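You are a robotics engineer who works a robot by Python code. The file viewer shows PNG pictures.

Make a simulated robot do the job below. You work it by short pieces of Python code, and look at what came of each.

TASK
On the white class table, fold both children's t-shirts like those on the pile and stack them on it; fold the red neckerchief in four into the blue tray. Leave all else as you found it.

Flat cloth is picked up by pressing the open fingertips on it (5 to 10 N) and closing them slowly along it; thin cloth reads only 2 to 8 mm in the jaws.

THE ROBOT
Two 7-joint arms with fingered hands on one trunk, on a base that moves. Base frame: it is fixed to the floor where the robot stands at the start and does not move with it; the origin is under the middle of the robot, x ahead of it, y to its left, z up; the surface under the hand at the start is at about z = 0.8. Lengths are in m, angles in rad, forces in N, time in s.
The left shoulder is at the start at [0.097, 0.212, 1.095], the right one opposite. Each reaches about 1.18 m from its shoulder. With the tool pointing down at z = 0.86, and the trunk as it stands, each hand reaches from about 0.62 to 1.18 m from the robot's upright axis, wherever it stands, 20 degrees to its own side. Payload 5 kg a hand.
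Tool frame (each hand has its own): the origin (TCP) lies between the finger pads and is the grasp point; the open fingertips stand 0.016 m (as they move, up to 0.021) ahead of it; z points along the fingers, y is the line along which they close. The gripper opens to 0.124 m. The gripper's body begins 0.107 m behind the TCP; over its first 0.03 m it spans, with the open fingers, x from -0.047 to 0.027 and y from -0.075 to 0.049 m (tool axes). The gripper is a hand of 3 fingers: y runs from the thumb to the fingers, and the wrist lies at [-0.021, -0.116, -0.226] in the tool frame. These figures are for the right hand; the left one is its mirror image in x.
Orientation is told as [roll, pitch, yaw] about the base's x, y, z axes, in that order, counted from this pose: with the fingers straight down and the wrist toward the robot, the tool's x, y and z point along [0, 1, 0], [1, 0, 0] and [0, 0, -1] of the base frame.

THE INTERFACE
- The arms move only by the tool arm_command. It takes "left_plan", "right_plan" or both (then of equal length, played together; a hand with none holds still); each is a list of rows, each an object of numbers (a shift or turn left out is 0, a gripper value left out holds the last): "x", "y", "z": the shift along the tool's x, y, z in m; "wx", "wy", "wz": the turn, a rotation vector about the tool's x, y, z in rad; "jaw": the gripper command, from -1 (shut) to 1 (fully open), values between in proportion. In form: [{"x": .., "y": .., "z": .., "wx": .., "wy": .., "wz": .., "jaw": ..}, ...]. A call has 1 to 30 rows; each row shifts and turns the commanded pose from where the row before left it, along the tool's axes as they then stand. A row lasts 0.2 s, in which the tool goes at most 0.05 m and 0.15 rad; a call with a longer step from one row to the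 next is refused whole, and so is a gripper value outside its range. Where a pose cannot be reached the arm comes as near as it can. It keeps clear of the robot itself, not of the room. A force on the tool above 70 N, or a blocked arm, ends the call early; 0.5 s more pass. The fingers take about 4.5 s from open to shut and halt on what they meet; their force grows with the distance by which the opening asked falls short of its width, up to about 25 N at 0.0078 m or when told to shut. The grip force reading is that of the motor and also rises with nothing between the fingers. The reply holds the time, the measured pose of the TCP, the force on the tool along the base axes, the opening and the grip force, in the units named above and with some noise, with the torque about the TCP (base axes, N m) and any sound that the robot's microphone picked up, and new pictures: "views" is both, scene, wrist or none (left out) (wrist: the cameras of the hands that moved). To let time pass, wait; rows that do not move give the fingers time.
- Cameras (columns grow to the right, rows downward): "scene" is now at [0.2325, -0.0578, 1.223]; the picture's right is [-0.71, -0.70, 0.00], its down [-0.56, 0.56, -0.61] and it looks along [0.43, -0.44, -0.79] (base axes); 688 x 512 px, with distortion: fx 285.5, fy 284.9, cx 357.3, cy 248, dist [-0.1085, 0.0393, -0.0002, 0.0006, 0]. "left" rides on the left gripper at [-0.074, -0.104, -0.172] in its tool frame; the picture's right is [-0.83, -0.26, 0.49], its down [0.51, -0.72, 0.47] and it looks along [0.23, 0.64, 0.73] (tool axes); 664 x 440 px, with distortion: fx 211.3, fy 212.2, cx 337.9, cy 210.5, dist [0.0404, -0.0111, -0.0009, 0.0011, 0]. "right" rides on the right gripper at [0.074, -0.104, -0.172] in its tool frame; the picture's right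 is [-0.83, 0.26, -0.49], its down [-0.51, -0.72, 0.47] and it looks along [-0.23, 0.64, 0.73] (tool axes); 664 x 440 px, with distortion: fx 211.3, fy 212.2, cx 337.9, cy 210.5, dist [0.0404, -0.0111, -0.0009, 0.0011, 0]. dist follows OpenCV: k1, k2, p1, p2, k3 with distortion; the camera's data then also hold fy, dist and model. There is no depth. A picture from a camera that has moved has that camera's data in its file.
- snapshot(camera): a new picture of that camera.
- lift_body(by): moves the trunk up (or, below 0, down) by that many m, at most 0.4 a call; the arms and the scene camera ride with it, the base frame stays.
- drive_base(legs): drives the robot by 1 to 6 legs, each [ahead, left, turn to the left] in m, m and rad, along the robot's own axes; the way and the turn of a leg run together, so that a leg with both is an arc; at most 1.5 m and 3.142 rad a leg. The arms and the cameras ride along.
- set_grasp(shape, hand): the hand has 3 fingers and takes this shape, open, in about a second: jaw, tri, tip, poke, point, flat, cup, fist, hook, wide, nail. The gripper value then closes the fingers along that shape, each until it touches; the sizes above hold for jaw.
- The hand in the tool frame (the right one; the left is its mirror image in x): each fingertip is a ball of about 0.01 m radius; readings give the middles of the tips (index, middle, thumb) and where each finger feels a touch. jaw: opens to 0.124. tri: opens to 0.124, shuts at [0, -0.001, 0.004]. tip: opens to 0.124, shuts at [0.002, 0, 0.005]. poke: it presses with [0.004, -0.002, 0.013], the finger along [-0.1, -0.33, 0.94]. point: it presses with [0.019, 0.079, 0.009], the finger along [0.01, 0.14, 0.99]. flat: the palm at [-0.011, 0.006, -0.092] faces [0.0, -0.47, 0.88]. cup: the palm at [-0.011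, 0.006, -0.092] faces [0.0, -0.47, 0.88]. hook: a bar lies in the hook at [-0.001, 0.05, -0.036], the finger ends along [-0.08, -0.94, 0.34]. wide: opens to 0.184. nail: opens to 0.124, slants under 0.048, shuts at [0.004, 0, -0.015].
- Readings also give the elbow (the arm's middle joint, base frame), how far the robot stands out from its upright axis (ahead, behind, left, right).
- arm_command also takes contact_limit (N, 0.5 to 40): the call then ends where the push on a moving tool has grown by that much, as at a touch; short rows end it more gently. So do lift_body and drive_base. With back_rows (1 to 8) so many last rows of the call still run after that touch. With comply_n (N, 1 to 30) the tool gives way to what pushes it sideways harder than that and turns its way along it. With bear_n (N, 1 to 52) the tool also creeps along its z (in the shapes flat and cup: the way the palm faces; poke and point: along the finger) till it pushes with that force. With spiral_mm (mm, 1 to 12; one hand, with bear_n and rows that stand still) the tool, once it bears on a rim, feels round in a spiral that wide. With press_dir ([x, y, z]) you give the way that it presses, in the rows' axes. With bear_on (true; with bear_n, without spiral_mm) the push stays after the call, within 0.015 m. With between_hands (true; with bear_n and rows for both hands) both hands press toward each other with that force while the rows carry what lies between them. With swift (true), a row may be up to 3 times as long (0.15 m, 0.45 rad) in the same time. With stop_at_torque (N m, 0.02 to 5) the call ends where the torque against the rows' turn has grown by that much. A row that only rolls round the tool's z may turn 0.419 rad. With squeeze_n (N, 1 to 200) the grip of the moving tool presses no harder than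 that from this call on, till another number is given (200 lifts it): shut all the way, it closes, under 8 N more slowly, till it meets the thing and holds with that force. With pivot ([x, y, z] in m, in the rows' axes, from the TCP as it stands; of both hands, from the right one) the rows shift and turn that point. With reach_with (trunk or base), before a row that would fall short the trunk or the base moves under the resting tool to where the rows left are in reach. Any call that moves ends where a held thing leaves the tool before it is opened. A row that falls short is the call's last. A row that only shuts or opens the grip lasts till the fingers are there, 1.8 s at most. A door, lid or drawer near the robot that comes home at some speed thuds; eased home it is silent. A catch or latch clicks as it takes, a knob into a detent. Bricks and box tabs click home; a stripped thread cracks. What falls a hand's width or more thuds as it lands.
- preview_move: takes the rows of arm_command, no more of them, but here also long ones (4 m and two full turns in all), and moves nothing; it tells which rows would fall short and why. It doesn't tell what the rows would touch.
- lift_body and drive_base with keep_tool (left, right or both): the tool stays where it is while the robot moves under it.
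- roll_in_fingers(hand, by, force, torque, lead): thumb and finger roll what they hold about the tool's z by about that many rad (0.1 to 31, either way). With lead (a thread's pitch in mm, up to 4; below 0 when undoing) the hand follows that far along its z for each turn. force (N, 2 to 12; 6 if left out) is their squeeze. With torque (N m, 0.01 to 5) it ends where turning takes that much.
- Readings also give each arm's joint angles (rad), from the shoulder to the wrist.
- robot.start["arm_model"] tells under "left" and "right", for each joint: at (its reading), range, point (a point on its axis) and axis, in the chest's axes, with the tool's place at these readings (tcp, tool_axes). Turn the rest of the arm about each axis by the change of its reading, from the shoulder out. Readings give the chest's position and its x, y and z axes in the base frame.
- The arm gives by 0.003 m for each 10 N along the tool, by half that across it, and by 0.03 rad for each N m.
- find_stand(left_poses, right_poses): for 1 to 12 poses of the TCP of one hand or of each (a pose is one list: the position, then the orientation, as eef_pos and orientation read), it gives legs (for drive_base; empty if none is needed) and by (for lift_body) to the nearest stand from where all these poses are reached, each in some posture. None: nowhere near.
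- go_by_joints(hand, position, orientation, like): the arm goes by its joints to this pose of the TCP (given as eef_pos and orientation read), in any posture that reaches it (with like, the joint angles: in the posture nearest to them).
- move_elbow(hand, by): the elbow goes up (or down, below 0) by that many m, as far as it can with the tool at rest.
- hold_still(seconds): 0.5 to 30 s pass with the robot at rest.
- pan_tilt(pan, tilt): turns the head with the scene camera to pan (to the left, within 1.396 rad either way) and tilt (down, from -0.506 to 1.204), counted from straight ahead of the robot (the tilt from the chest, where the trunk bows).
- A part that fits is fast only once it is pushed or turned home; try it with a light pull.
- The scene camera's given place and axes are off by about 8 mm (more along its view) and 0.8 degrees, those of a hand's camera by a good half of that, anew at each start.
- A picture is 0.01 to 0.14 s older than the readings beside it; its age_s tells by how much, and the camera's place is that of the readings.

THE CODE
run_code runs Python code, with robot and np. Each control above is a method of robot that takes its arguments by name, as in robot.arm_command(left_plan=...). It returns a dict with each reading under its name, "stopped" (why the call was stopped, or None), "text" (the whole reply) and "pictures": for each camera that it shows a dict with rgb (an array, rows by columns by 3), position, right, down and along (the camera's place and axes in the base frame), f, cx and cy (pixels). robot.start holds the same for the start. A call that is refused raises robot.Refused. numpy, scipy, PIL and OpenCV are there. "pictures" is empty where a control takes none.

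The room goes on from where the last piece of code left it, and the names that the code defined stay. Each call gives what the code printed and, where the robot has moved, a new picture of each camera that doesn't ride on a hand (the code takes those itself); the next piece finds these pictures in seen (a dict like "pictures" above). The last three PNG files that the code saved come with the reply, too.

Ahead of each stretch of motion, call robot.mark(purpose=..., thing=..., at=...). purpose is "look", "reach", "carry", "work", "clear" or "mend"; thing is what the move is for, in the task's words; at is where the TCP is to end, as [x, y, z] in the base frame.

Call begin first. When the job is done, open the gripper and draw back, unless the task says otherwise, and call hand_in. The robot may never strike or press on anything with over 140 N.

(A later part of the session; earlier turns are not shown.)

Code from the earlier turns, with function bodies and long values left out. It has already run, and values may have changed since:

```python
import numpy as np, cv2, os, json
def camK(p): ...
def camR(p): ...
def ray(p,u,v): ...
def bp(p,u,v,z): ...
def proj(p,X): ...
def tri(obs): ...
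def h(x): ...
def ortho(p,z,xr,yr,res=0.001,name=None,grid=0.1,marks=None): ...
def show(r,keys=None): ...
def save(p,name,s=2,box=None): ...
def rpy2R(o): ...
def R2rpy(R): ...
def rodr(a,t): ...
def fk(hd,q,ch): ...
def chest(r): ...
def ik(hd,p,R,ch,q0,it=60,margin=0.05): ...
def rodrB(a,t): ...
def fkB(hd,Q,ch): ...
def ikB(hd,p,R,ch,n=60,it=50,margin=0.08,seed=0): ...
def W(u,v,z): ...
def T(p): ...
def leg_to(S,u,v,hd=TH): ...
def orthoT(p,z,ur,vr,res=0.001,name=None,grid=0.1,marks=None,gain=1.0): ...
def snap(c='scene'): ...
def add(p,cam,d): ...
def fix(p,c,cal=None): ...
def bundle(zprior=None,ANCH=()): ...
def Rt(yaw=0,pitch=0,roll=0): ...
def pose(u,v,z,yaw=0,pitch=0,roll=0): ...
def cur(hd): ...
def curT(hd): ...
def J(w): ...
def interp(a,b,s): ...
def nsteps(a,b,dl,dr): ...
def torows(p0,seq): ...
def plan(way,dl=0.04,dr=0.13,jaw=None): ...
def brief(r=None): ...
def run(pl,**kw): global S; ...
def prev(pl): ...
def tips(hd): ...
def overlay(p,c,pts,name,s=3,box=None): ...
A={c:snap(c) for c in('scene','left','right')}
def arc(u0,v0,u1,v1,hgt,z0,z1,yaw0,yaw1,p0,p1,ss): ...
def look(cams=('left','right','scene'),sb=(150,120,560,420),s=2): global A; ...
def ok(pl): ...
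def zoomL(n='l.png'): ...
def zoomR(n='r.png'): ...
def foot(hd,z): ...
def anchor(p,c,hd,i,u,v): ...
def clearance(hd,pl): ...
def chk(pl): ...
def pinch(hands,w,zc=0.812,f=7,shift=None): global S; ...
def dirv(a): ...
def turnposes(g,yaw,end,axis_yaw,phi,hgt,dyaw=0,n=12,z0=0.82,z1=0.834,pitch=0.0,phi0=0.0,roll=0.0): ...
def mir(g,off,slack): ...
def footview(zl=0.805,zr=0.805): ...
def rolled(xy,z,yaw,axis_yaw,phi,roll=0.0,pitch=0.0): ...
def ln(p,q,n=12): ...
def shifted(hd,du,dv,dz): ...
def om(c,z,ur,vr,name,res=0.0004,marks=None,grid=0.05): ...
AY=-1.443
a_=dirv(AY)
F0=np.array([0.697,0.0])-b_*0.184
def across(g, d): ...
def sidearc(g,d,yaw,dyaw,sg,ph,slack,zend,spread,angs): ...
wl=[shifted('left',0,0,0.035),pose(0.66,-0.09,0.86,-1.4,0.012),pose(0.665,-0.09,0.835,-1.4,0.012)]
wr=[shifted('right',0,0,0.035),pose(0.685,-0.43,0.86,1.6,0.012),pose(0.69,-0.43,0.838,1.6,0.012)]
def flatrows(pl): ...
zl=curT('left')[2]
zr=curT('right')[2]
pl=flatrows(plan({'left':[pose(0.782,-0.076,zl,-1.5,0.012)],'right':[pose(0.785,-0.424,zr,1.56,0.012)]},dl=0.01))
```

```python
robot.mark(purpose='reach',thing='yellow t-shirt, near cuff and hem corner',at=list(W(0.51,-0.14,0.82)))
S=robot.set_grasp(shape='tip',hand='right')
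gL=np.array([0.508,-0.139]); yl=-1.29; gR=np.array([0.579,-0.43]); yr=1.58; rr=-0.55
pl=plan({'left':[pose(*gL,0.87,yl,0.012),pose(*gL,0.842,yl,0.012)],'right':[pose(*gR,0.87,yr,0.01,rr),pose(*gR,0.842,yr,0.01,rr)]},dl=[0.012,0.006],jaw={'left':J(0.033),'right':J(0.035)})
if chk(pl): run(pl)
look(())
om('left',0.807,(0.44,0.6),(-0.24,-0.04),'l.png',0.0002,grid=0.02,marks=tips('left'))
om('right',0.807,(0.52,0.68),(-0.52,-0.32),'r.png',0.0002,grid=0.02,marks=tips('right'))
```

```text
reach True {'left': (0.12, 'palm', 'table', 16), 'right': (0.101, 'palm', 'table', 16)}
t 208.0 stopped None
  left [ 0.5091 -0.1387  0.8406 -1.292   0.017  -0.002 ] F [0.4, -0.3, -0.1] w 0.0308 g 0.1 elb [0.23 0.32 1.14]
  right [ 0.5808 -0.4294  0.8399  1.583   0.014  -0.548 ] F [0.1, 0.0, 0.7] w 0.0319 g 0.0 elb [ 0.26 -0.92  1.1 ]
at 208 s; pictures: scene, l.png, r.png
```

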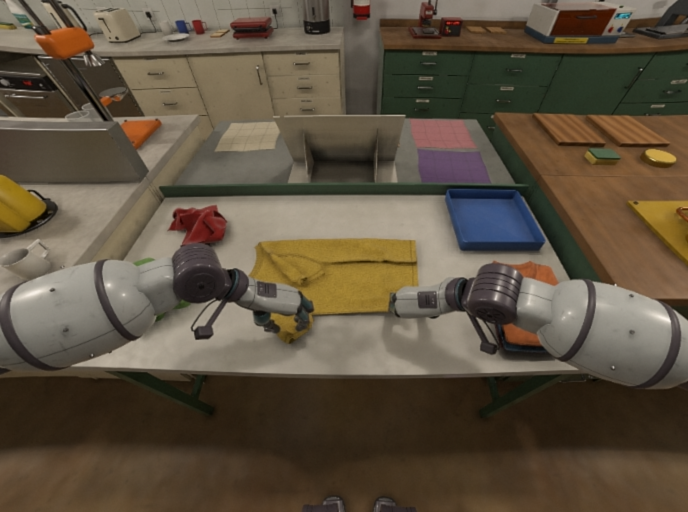

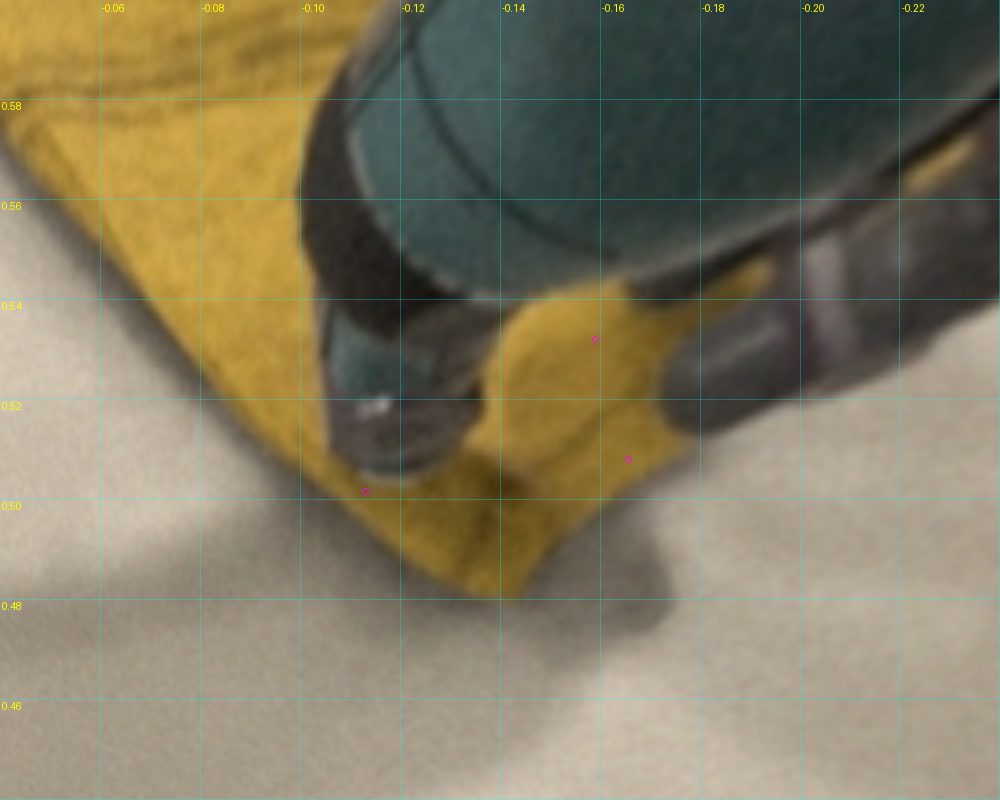

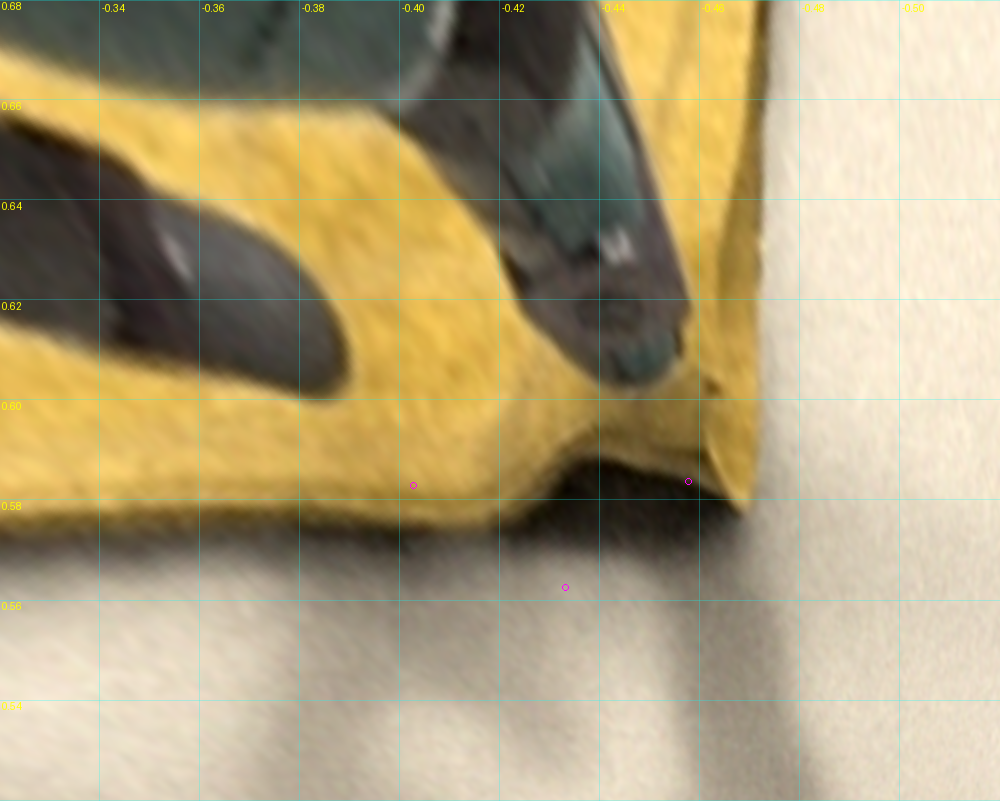

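```python
def pinch1(k,w,f=7.5,shift=0.0,zc=0.808):
    global S
    p,R=cur(k); run(plan({k:[(np.array([p[0],p[1],zc]),R)]},dl=0.004),contact_limit=3)
    p,R=cur(k); pd=[float(x) for x in R.T@np.array([0,0,-1.])]
    n=int(np.ceil(w/0.0055))
    S=robot.arm_command(**{k+'_plan':[{}]*4+[{'jaw':-1,'y':shift/n}]*n+[{'jaw':-1}]*3},bear_n=f,press_dir=pd); brief(); show(S,[k+'_fingertips'])
run(plan({'left':[pose(0.5105,-0.141,0.826,yl,0.012)],'right':[pose(0.579,-0.4285,0.828,yr,0.012,rr)]},dl=0.008))
pinch1('left',0.032,shift=0.004); pinch1('right',0.033,shift=0.016)
look(()); zoomL(); zoomR()
```

```text
t 208.9 stopped None
  left [ 0.51   -0.1409  0.8264 -1.292   0.019  -0.002 ] F [0.7, -0.3, 0.3] w 0.0308 g 0.0 elb [0.23 0.32 1.13]
  right [ 0.579  -0.4288  0.8283  1.572   0.014  -0.557 ] F [0.1, -0.1, 0.5] w 0.0319 g 0.0 elb [ 0.25 -0.92  1.1 ]
t 210.3 stopped stopped in row 5 (left hand): the force on the tool changed by as much as was asked; the commanded pose now lies on the row's line, as far along as the tool got
  left [ 0.5102 -0.1417  0.8175 -1.292   0.016   0.    ] F [0.4, 0.1, 1.4] w 0.0315 g 0.0 elb [0.23 0.32 1.13]
  right [ 0.5789 -0.4288  0.8282  1.574   0.014  -0.557 ] F [0.0, 0.2, 0.6] w 0.0319 g 0.0 elb [ 0.25 -0.92  1.1 ]
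t 214.9 stopped None
  left [ 0.5115 -0.1442  0.817  -1.292   0.014   0.    ] F [0.6, 1.5, 7.1] w 0.0 g 25.0 elb [0.24 0.32 1.12]
  right [ 0.5786 -0.4289  0.8286  1.574   0.014  -0.557 ] F [0.2, 0.2, 0.4] w 0.0319 g 0.1 elb [ 0.25 -0.92  1.1 ]
left_fingertips [[-0.0093, 0.0074, 0.0058], [0.0165, 0.0032, 0.0052], [0.0001, -0.0099, 0.0051]]
t 216.4 stopped stopped in row 5 (right hand): the force on the tool changed by as much as was asked; the commanded pose now lies on the row's line, as far along as the tool got
  left [ 0.5116 -0.1441  0.8177 -1.292   0.014   0.    ] F [0.2, -0.1, 1.1] w 0.0 g 25.6 elb [0.24 0.32 1.12]
  right [ 0.5789 -0.4288  0.82    1.574   0.012  -0.557 ] F [0.0, -0.6, 1.3] w 0.0357 g 0.0 elb [ 0.25 -0.92  1.09]
t 219.7 stopped None
  left [ 0.5114 -0.1441  0.8177 -1.292   0.014   0.    ] F [0.5, -0.3, 1.2] w 0.0 g 24.8 elb [0.24 0.32 1.12]
  right [ 0.5798 -0.4127  0.8209  1.574   0.011  -0.562 ] F [0.5, -1.1, 7.3] w 0.0 g 24.9 elb [ 0.26 -0.91  1.08]
right_fingertips [[0.0029, 0.0109, 0.0062], [-0.0134, -0.0055, -0.0672], [0.0, -0.0087, 0.0051]]
at 220 s; pictures: scene, l.png, r.png
```

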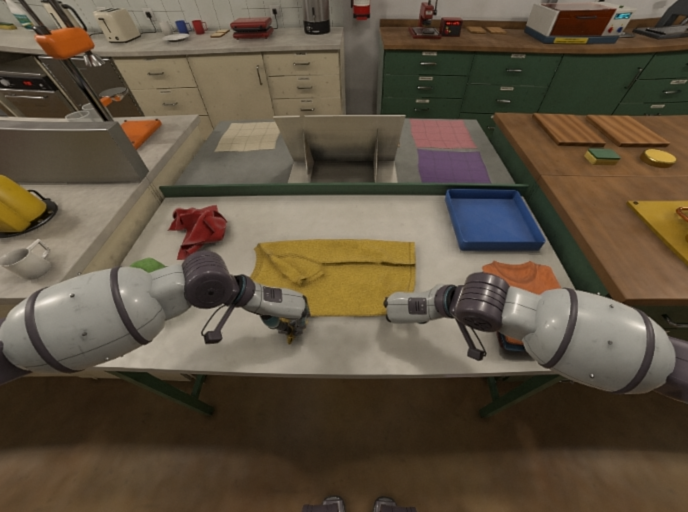

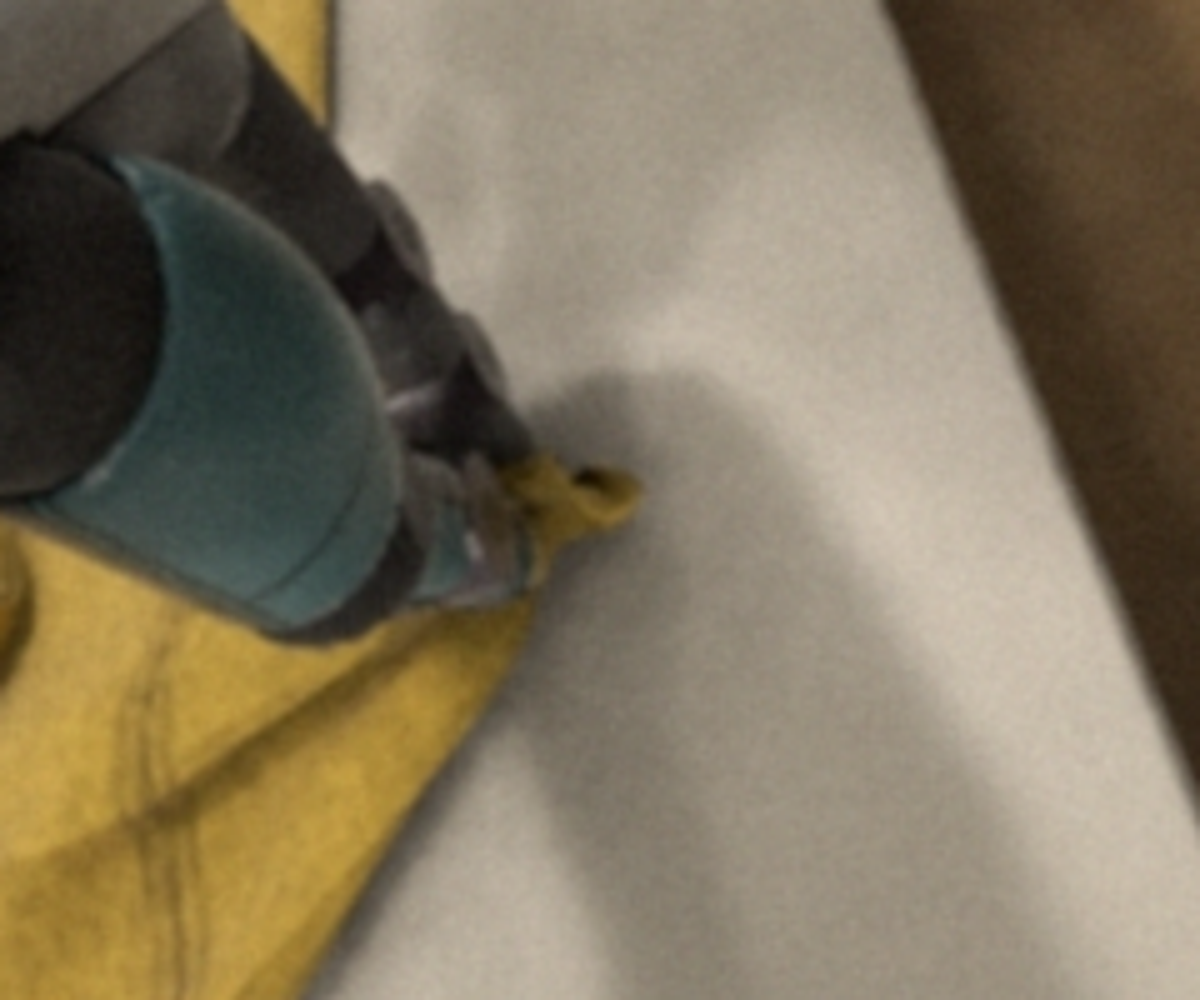

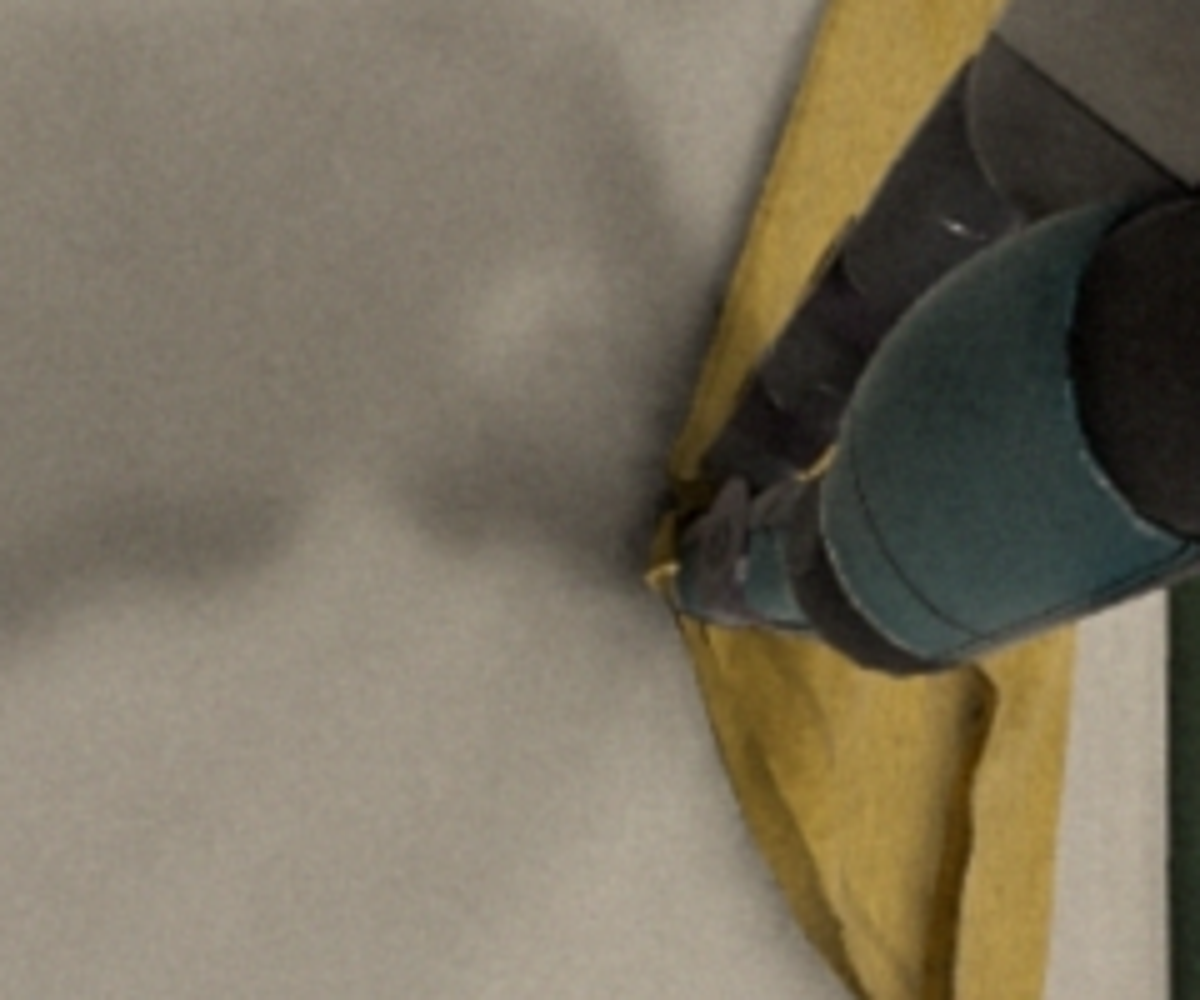

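```python
AY=-1.558; a_=dirv(AY); b_=dirv(AY+np.pi/2); F0=np.array([0.627,0.0])
gL=curT('left')[:2]; gR=curT('right')[:2]; dL=-(gL-F0)@b_; dR=-(gR-F0)@b_; print(dL,dR)
def sidearc(g,d,yaw,dyaw,sg,ph,slack,zend,spread,angs,roll=0.0,hk=0.97):
    out=[]
    for t in angs:
        s=t/np.pi; xy=across(g,-sg*(d*np.cos(t))-sg*slack*s*s)+a_*spread*min(1,2*s)
        out.append(rolled(xy,0.82+(zend-0.82)*s*s+d*np.sin(t)*hk,yaw+dyaw*s,AY,-sg*ph*min(1,s*1.2),roll))
    return out
angs=np.linspace(0,np.pi,15)[1:]
aL=sidearc(gL,dL,yl,-0.4,1,1.1,0.012,0.845,0.002,angs,hk=0.92); aR=sidearc(gR,dR,yr,0,1,1.6,0.004,0.838,0.002,angs,roll=rr)
robot.mark(purpose='work',thing='yellow t-shirt: fold the near side in',at=list(W(*across(gL,dL),0.845)))
if chk(plan({'left':aL,'right':aR},dr=0.15)): run(plan({'left':aL[:8],'right':aR[:8]},dr=0.15))
look()
```

```text
0.11743661844707234 0.052460627095773364
left hand would fall short: row 12, 13, 14 (row 12: joint 6 at its end (1 is at the shoulder); short by 0.007 m and 0.017 rad; the last pose is in reach with the trunk moved by -0.05 m; with reach_with the robot looks for a place from which the rows are in reach)
left fingertips at the last pose, as now bent (base frame): [[0.597, -0.438, 0.85], [0.609, -0.443, 0.828], [0.609, -0.425, 0.841]]
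right fingertips at the last pose, as now bent (base frame): [[0.444, -0.647, 0.833], [0.504, -0.691, 0.856], [0.438, -0.666, 0.831]]
reach False {'left': (0.05, 'palm', 'table', 13), 'right': (0.028, 'wrist', 'tray', 13)}
at 220 s; pictures: scene, l.png, r.png, a.png
```

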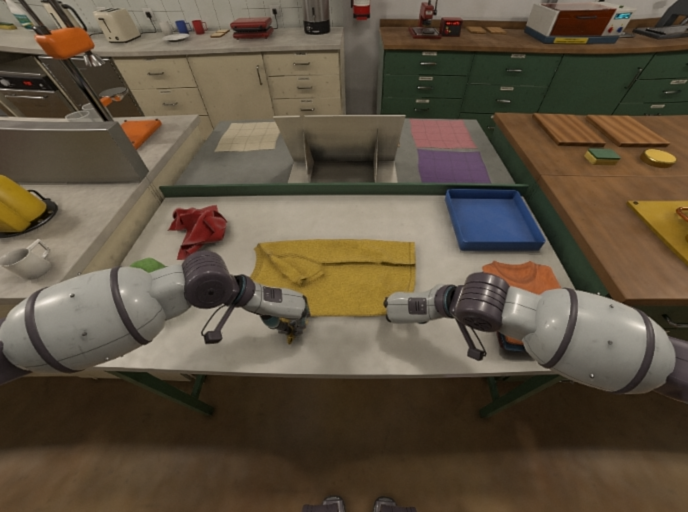

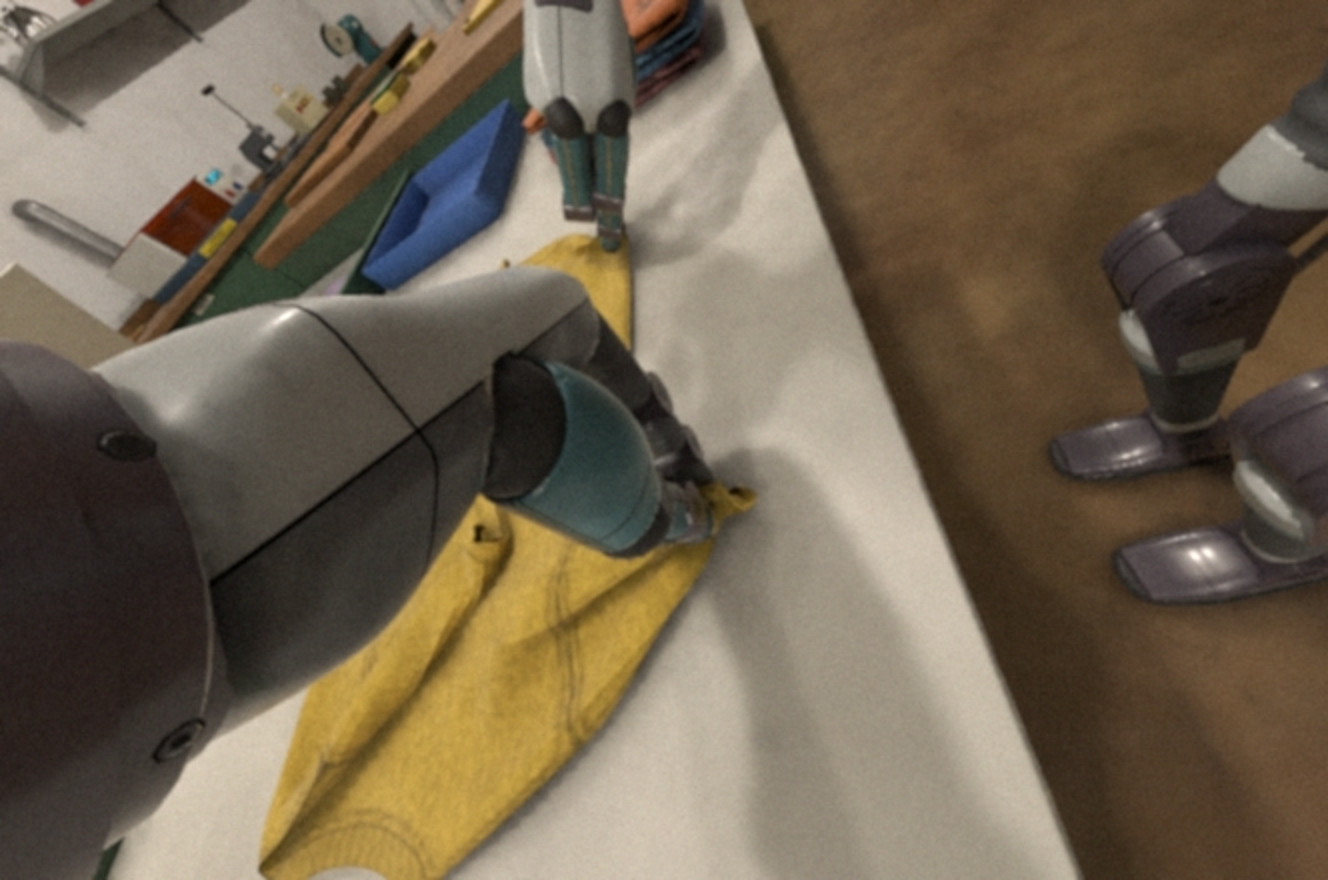

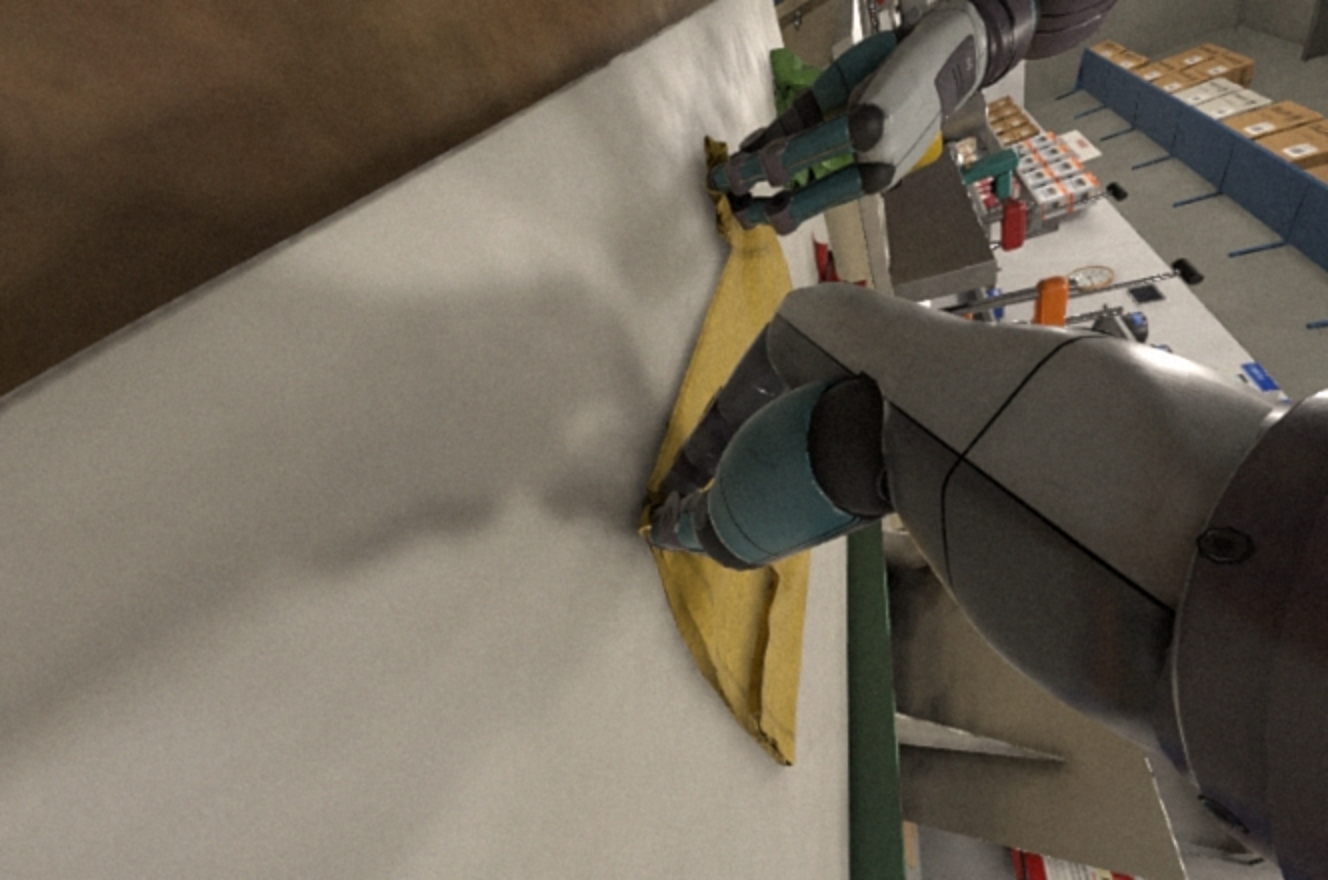

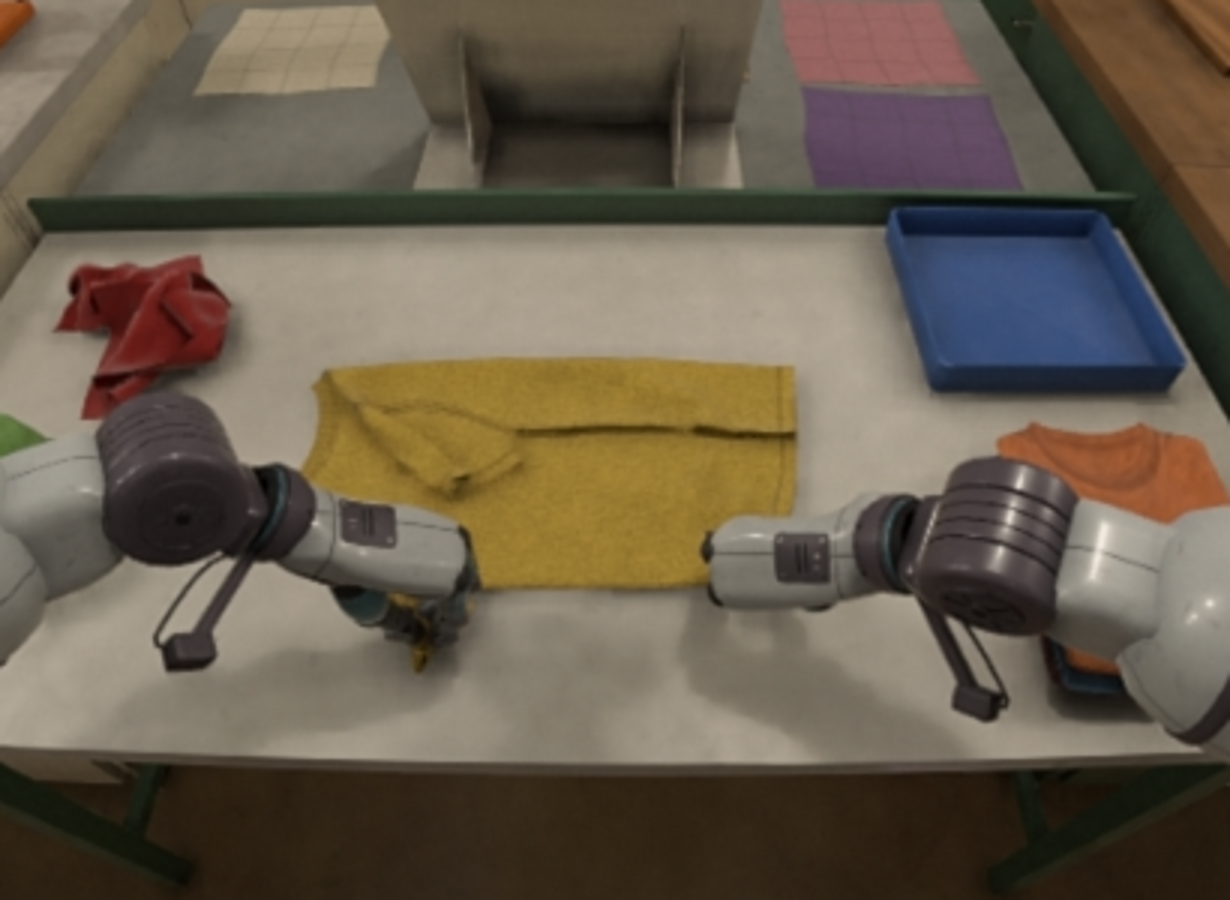

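```python
aL=sidearc(gL,dL,yl,-0.25,1,0.92,0.012,0.845,0.002,angs,hk=0.92)
if chk(plan({'left':aL,'right':aR},dr=0.15)): run(plan({'left':aL[:9],'right':aR[:9]},dr=0.15))
look()
```

```text
reach True {'left': (0.072, 'palm', 'table', 13), 'right': (0.028, 'wrist', 'tray', 13)}
t 222.8 stopped None
  left [ 0.6767 -0.144   0.9262 -1.475   0.068  -0.707 ] F [0.3, 0.2, -0.2] w 0.0 g 25.0 elb [0.43 0.17 1.11]
  right [ 0.6535 -0.4144  0.8685  1.583   0.008   0.69  ] F [0.2, 0.4, 0.6] w 0.0 g 11.0 elb [ 0.44 -0.76  1.09]
at 223 s; pictures: scene, l.png, r.png, a.png
```

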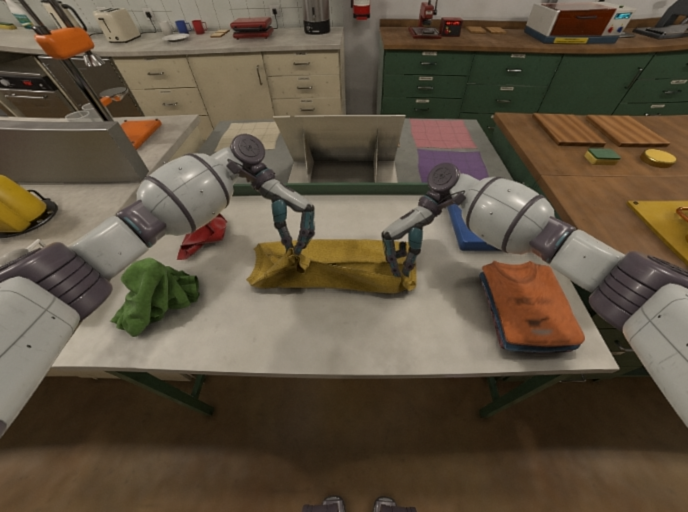

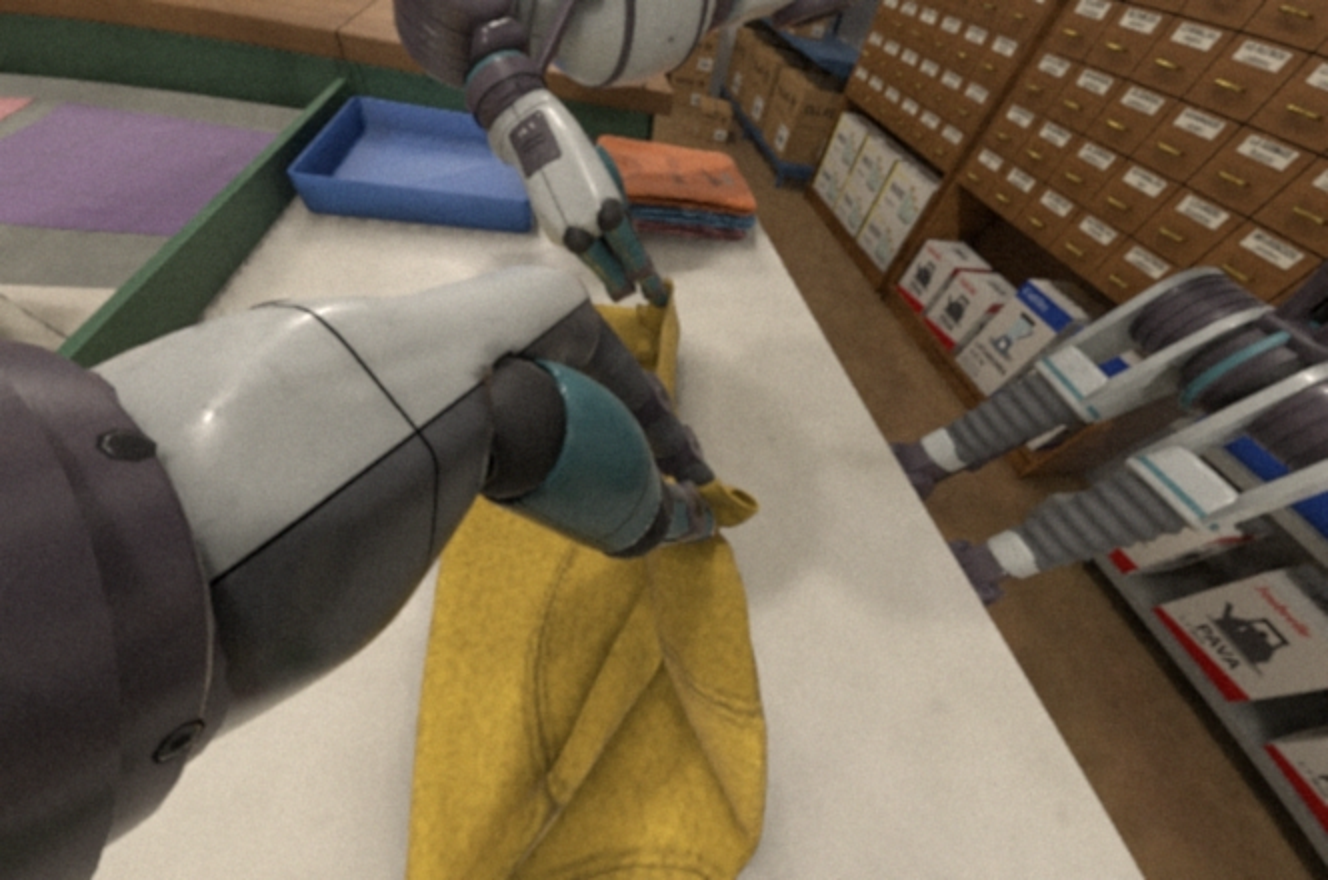

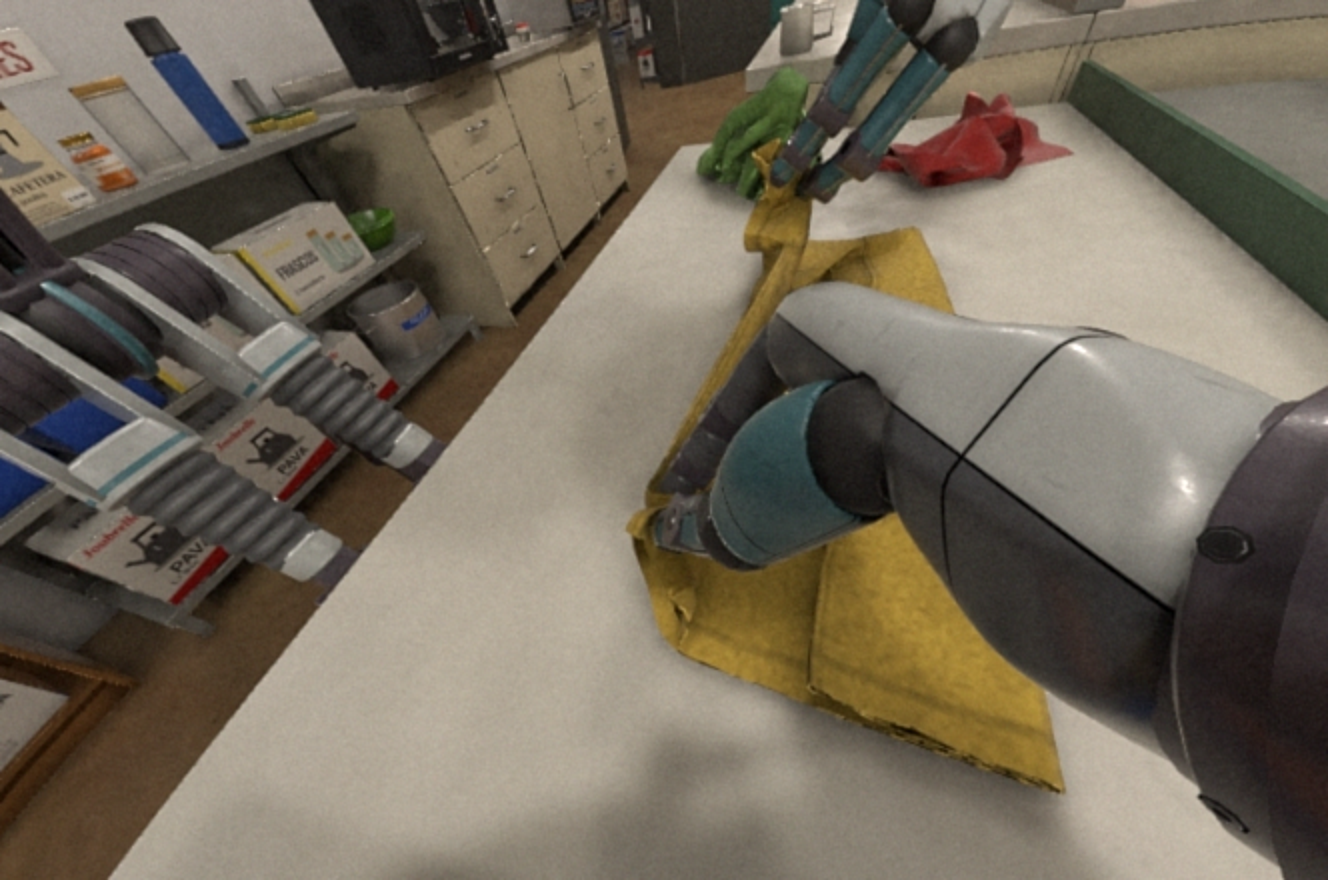

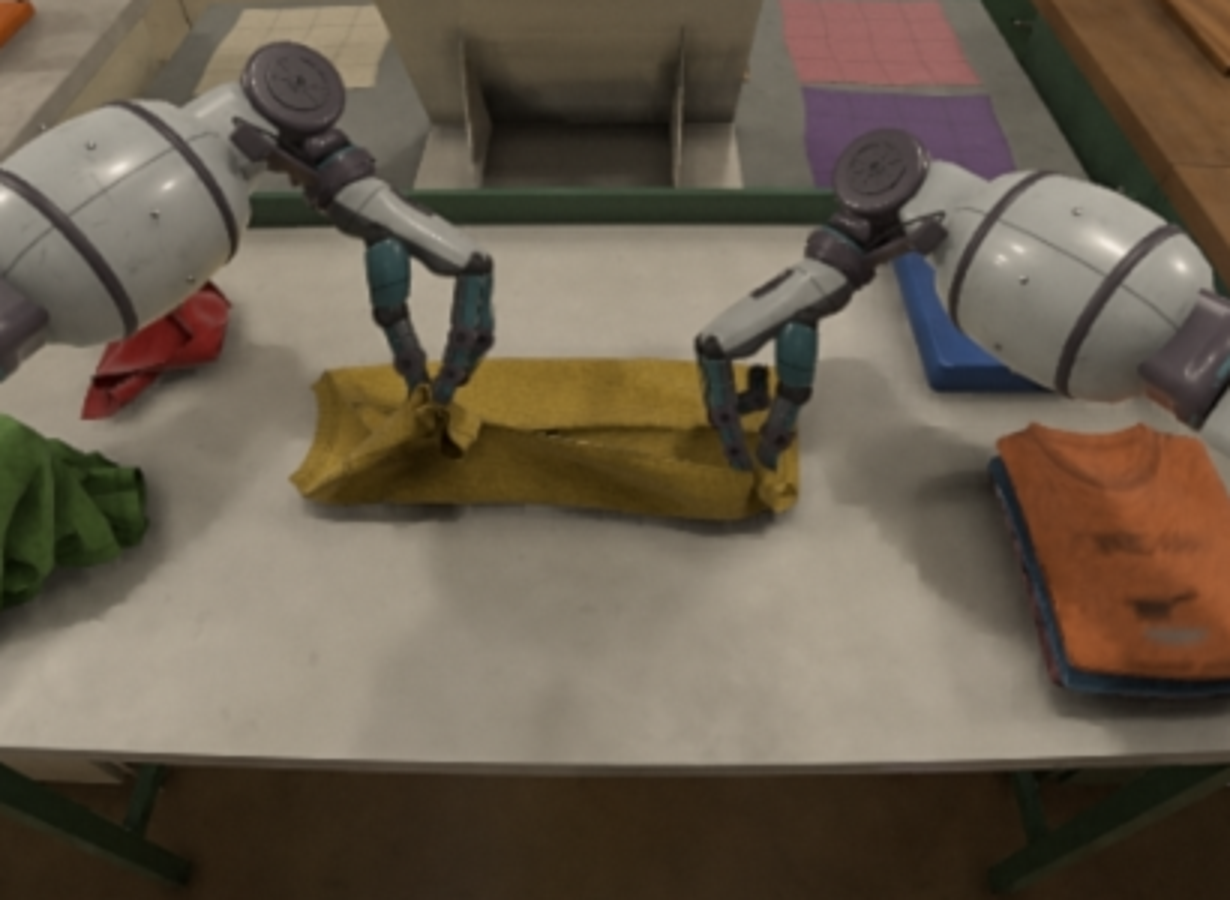

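```python
pl=plan({'left':aL[9:],'right':aR[9:]},dr=0.15)
if chk(pl): run(pl)
look(()); save(A['scene'],'l.png',6,(230,210,450,320)); save(A['right'],'r.png')
om('scene',0.81,(0.5,0.9),(-0.55,0.1),'a.png',0.0005,marks=ln(F0,F0+a_*0.49))
```

```text
reach True {'left': (0.072, 'palm', 'table', 4), 'right': (0.028, 'wrist', 'tray', 4)}
t 225.0 stopped None
  left [ 0.7336 -0.1435  0.8443 -1.545   0.019  -0.916 ] F [0.6, -0.2, 0.1] w 0.0 g 25.0 elb [0.5  0.02 1.1 ]
  right [ 0.681  -0.4134  0.8389  1.584   0.003   1.051 ] F [0.2, 0.5, 0.5] w 0.0 g 11.3 elb [ 0.49 -0.65  1.08]
at 225 s; pictures: scene, l.png, r.png, a.png
```

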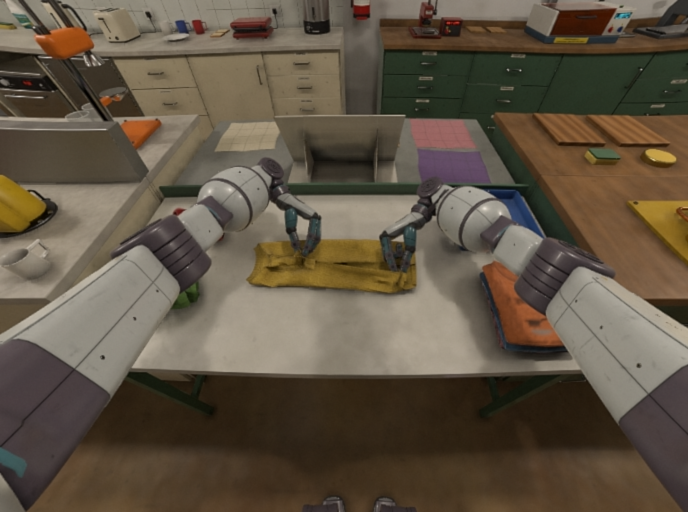

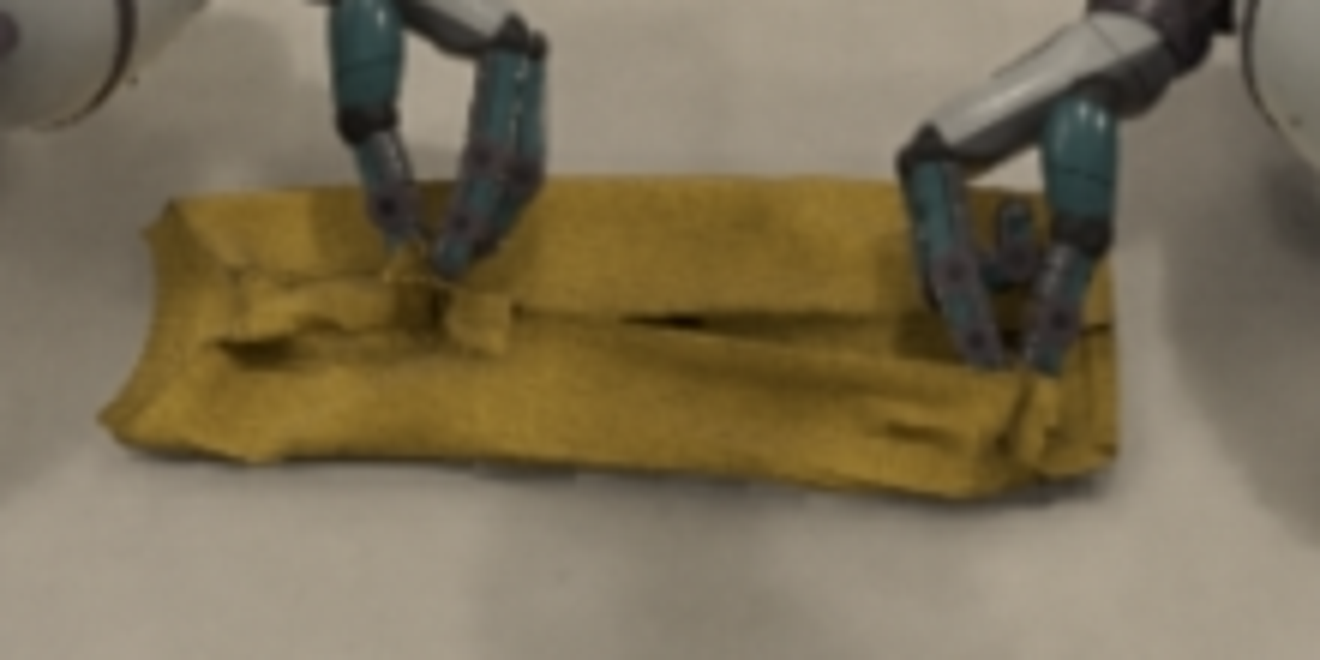

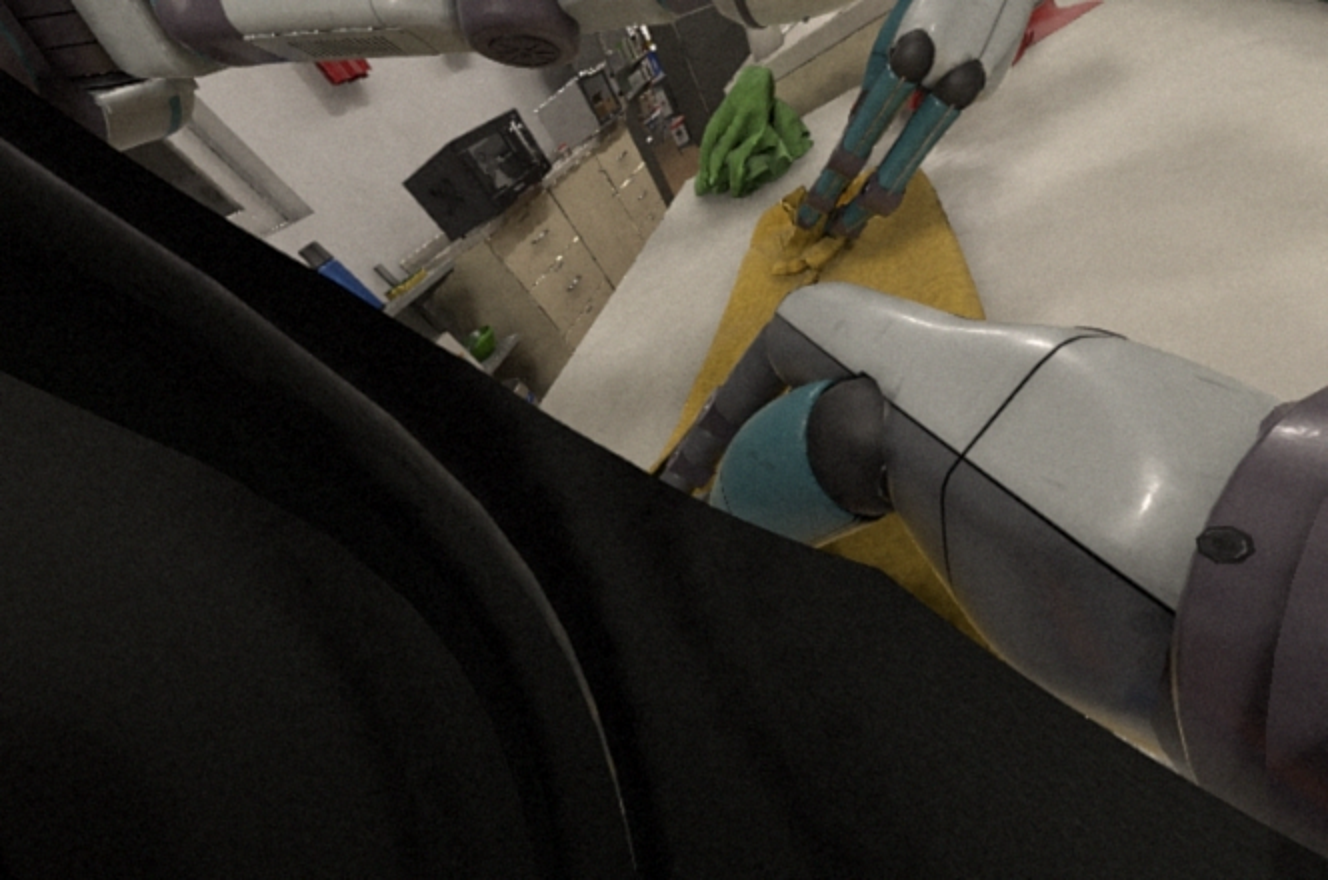

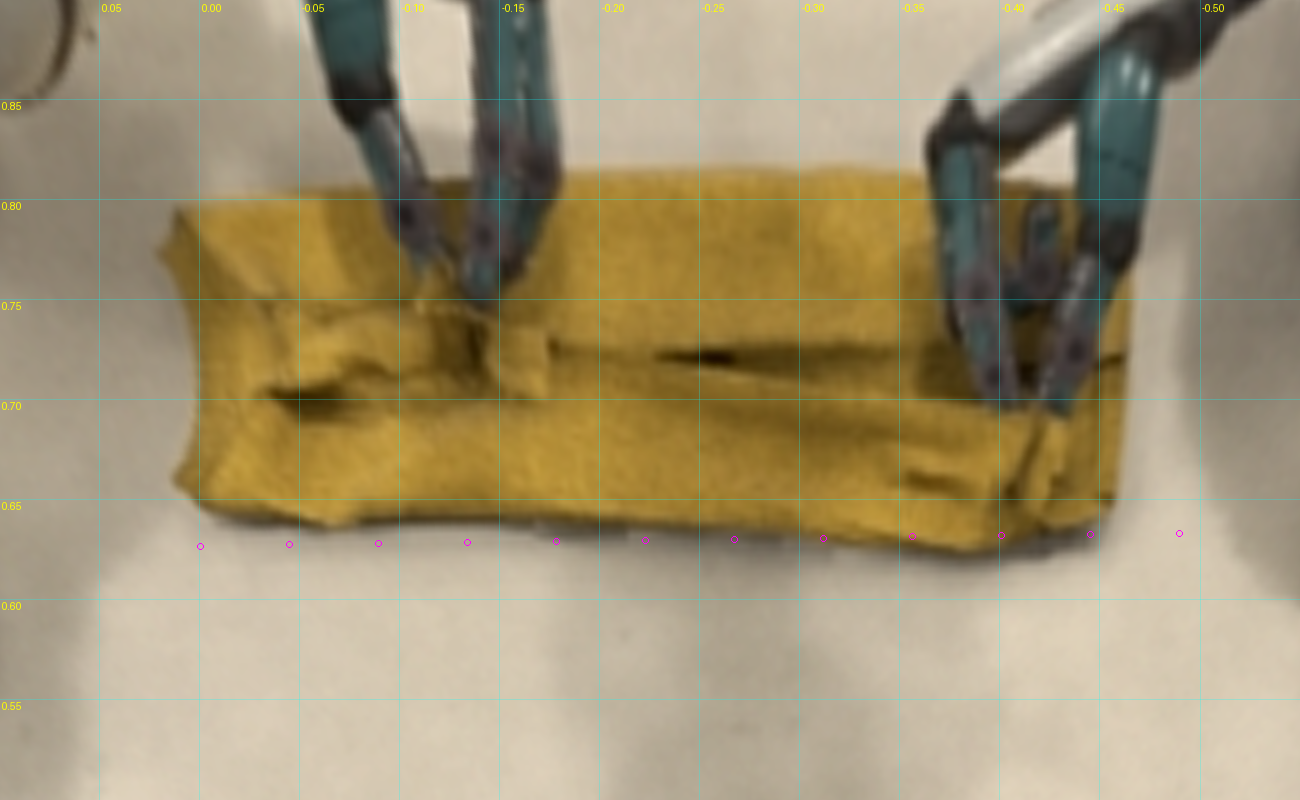

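```python
robot.mark(purpose='clear',thing='yellow t-shirt, near flap',at=list(W(0.70,-0.05,0.91)))
pl=plan({'left':[shifted('left',0.0,0.0,0.0),shifted('left',0.022,0.0,0.0)],'right':[shifted('right',0.003,-0.002,0.0),shifted('right',0.018,-0.014,0.0)]},dl=0.0035,jaw={'left':J(0.04),'right':J(0.04)})
if chk(pl): run(pl)
pl=plan({'left':[shifted('left',0.012,0,0.035),pose(0.70,-0.03,0.91,-1.5,0,0.0)],'right':[shifted('right',0.012,0,0.035),pose(0.68,-0.50,0.91,1.57,0,0.0)]},dl=0.025)
if chk(pl): run(pl)
look(()); save(A['left'],'l.png'); save(A['right'],'r.png')
om('scene',0.81,(0.5,0.9),(-0.55,0.1),'a.png',0.0005)
```

```text
left hand would fall short: row 9 (row 9: joint 6 at its end (1 is at the shoulder); short by 0.004 m and 0.0 rad; the last pose is in reach with the trunk moved by -0.15 m; with reach_with the robot looks for a place from which the rows are in reach)
left fingertips at the last pose, as now bent (base frame): [[0.614, -0.449, 0.849], [0.631, -0.449, 0.83], [0.627, -0.434, 0.843]]
right fingertips at the last pose, as now bent (base frame): [[0.455, -0.666, 0.839], [0.518, -0.709, 0.863], [0.451, -0.686, 0.835]]
reach False {'left': (0.071, 'wrist', 'rail', 7), 'right': (0.019, 'wrist', 'tray', 8)}
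reach True {'left': (0.089, 'palm', 'table', 0), 'right': (0.042, 'wrist', 'tray', 0)}
t 227.6 stopped None
  left [ 0.6982 -0.0371  0.9103 -1.512  -0.007  -0.002 ] F [-10.1, -18.7, -1.1] w 0.0 g 25.0 elb [0.32 0.29 1.14]
  right [ 0.6782 -0.4925  0.9125  1.564  -0.017  -0.005 ] F [10.3, 18.2, 0.8] w 0.0 g 24.6 elb [ 0.35 -0.89  1.15]
at 228 s; pictures: scene, l.png, r.png, a.png
```

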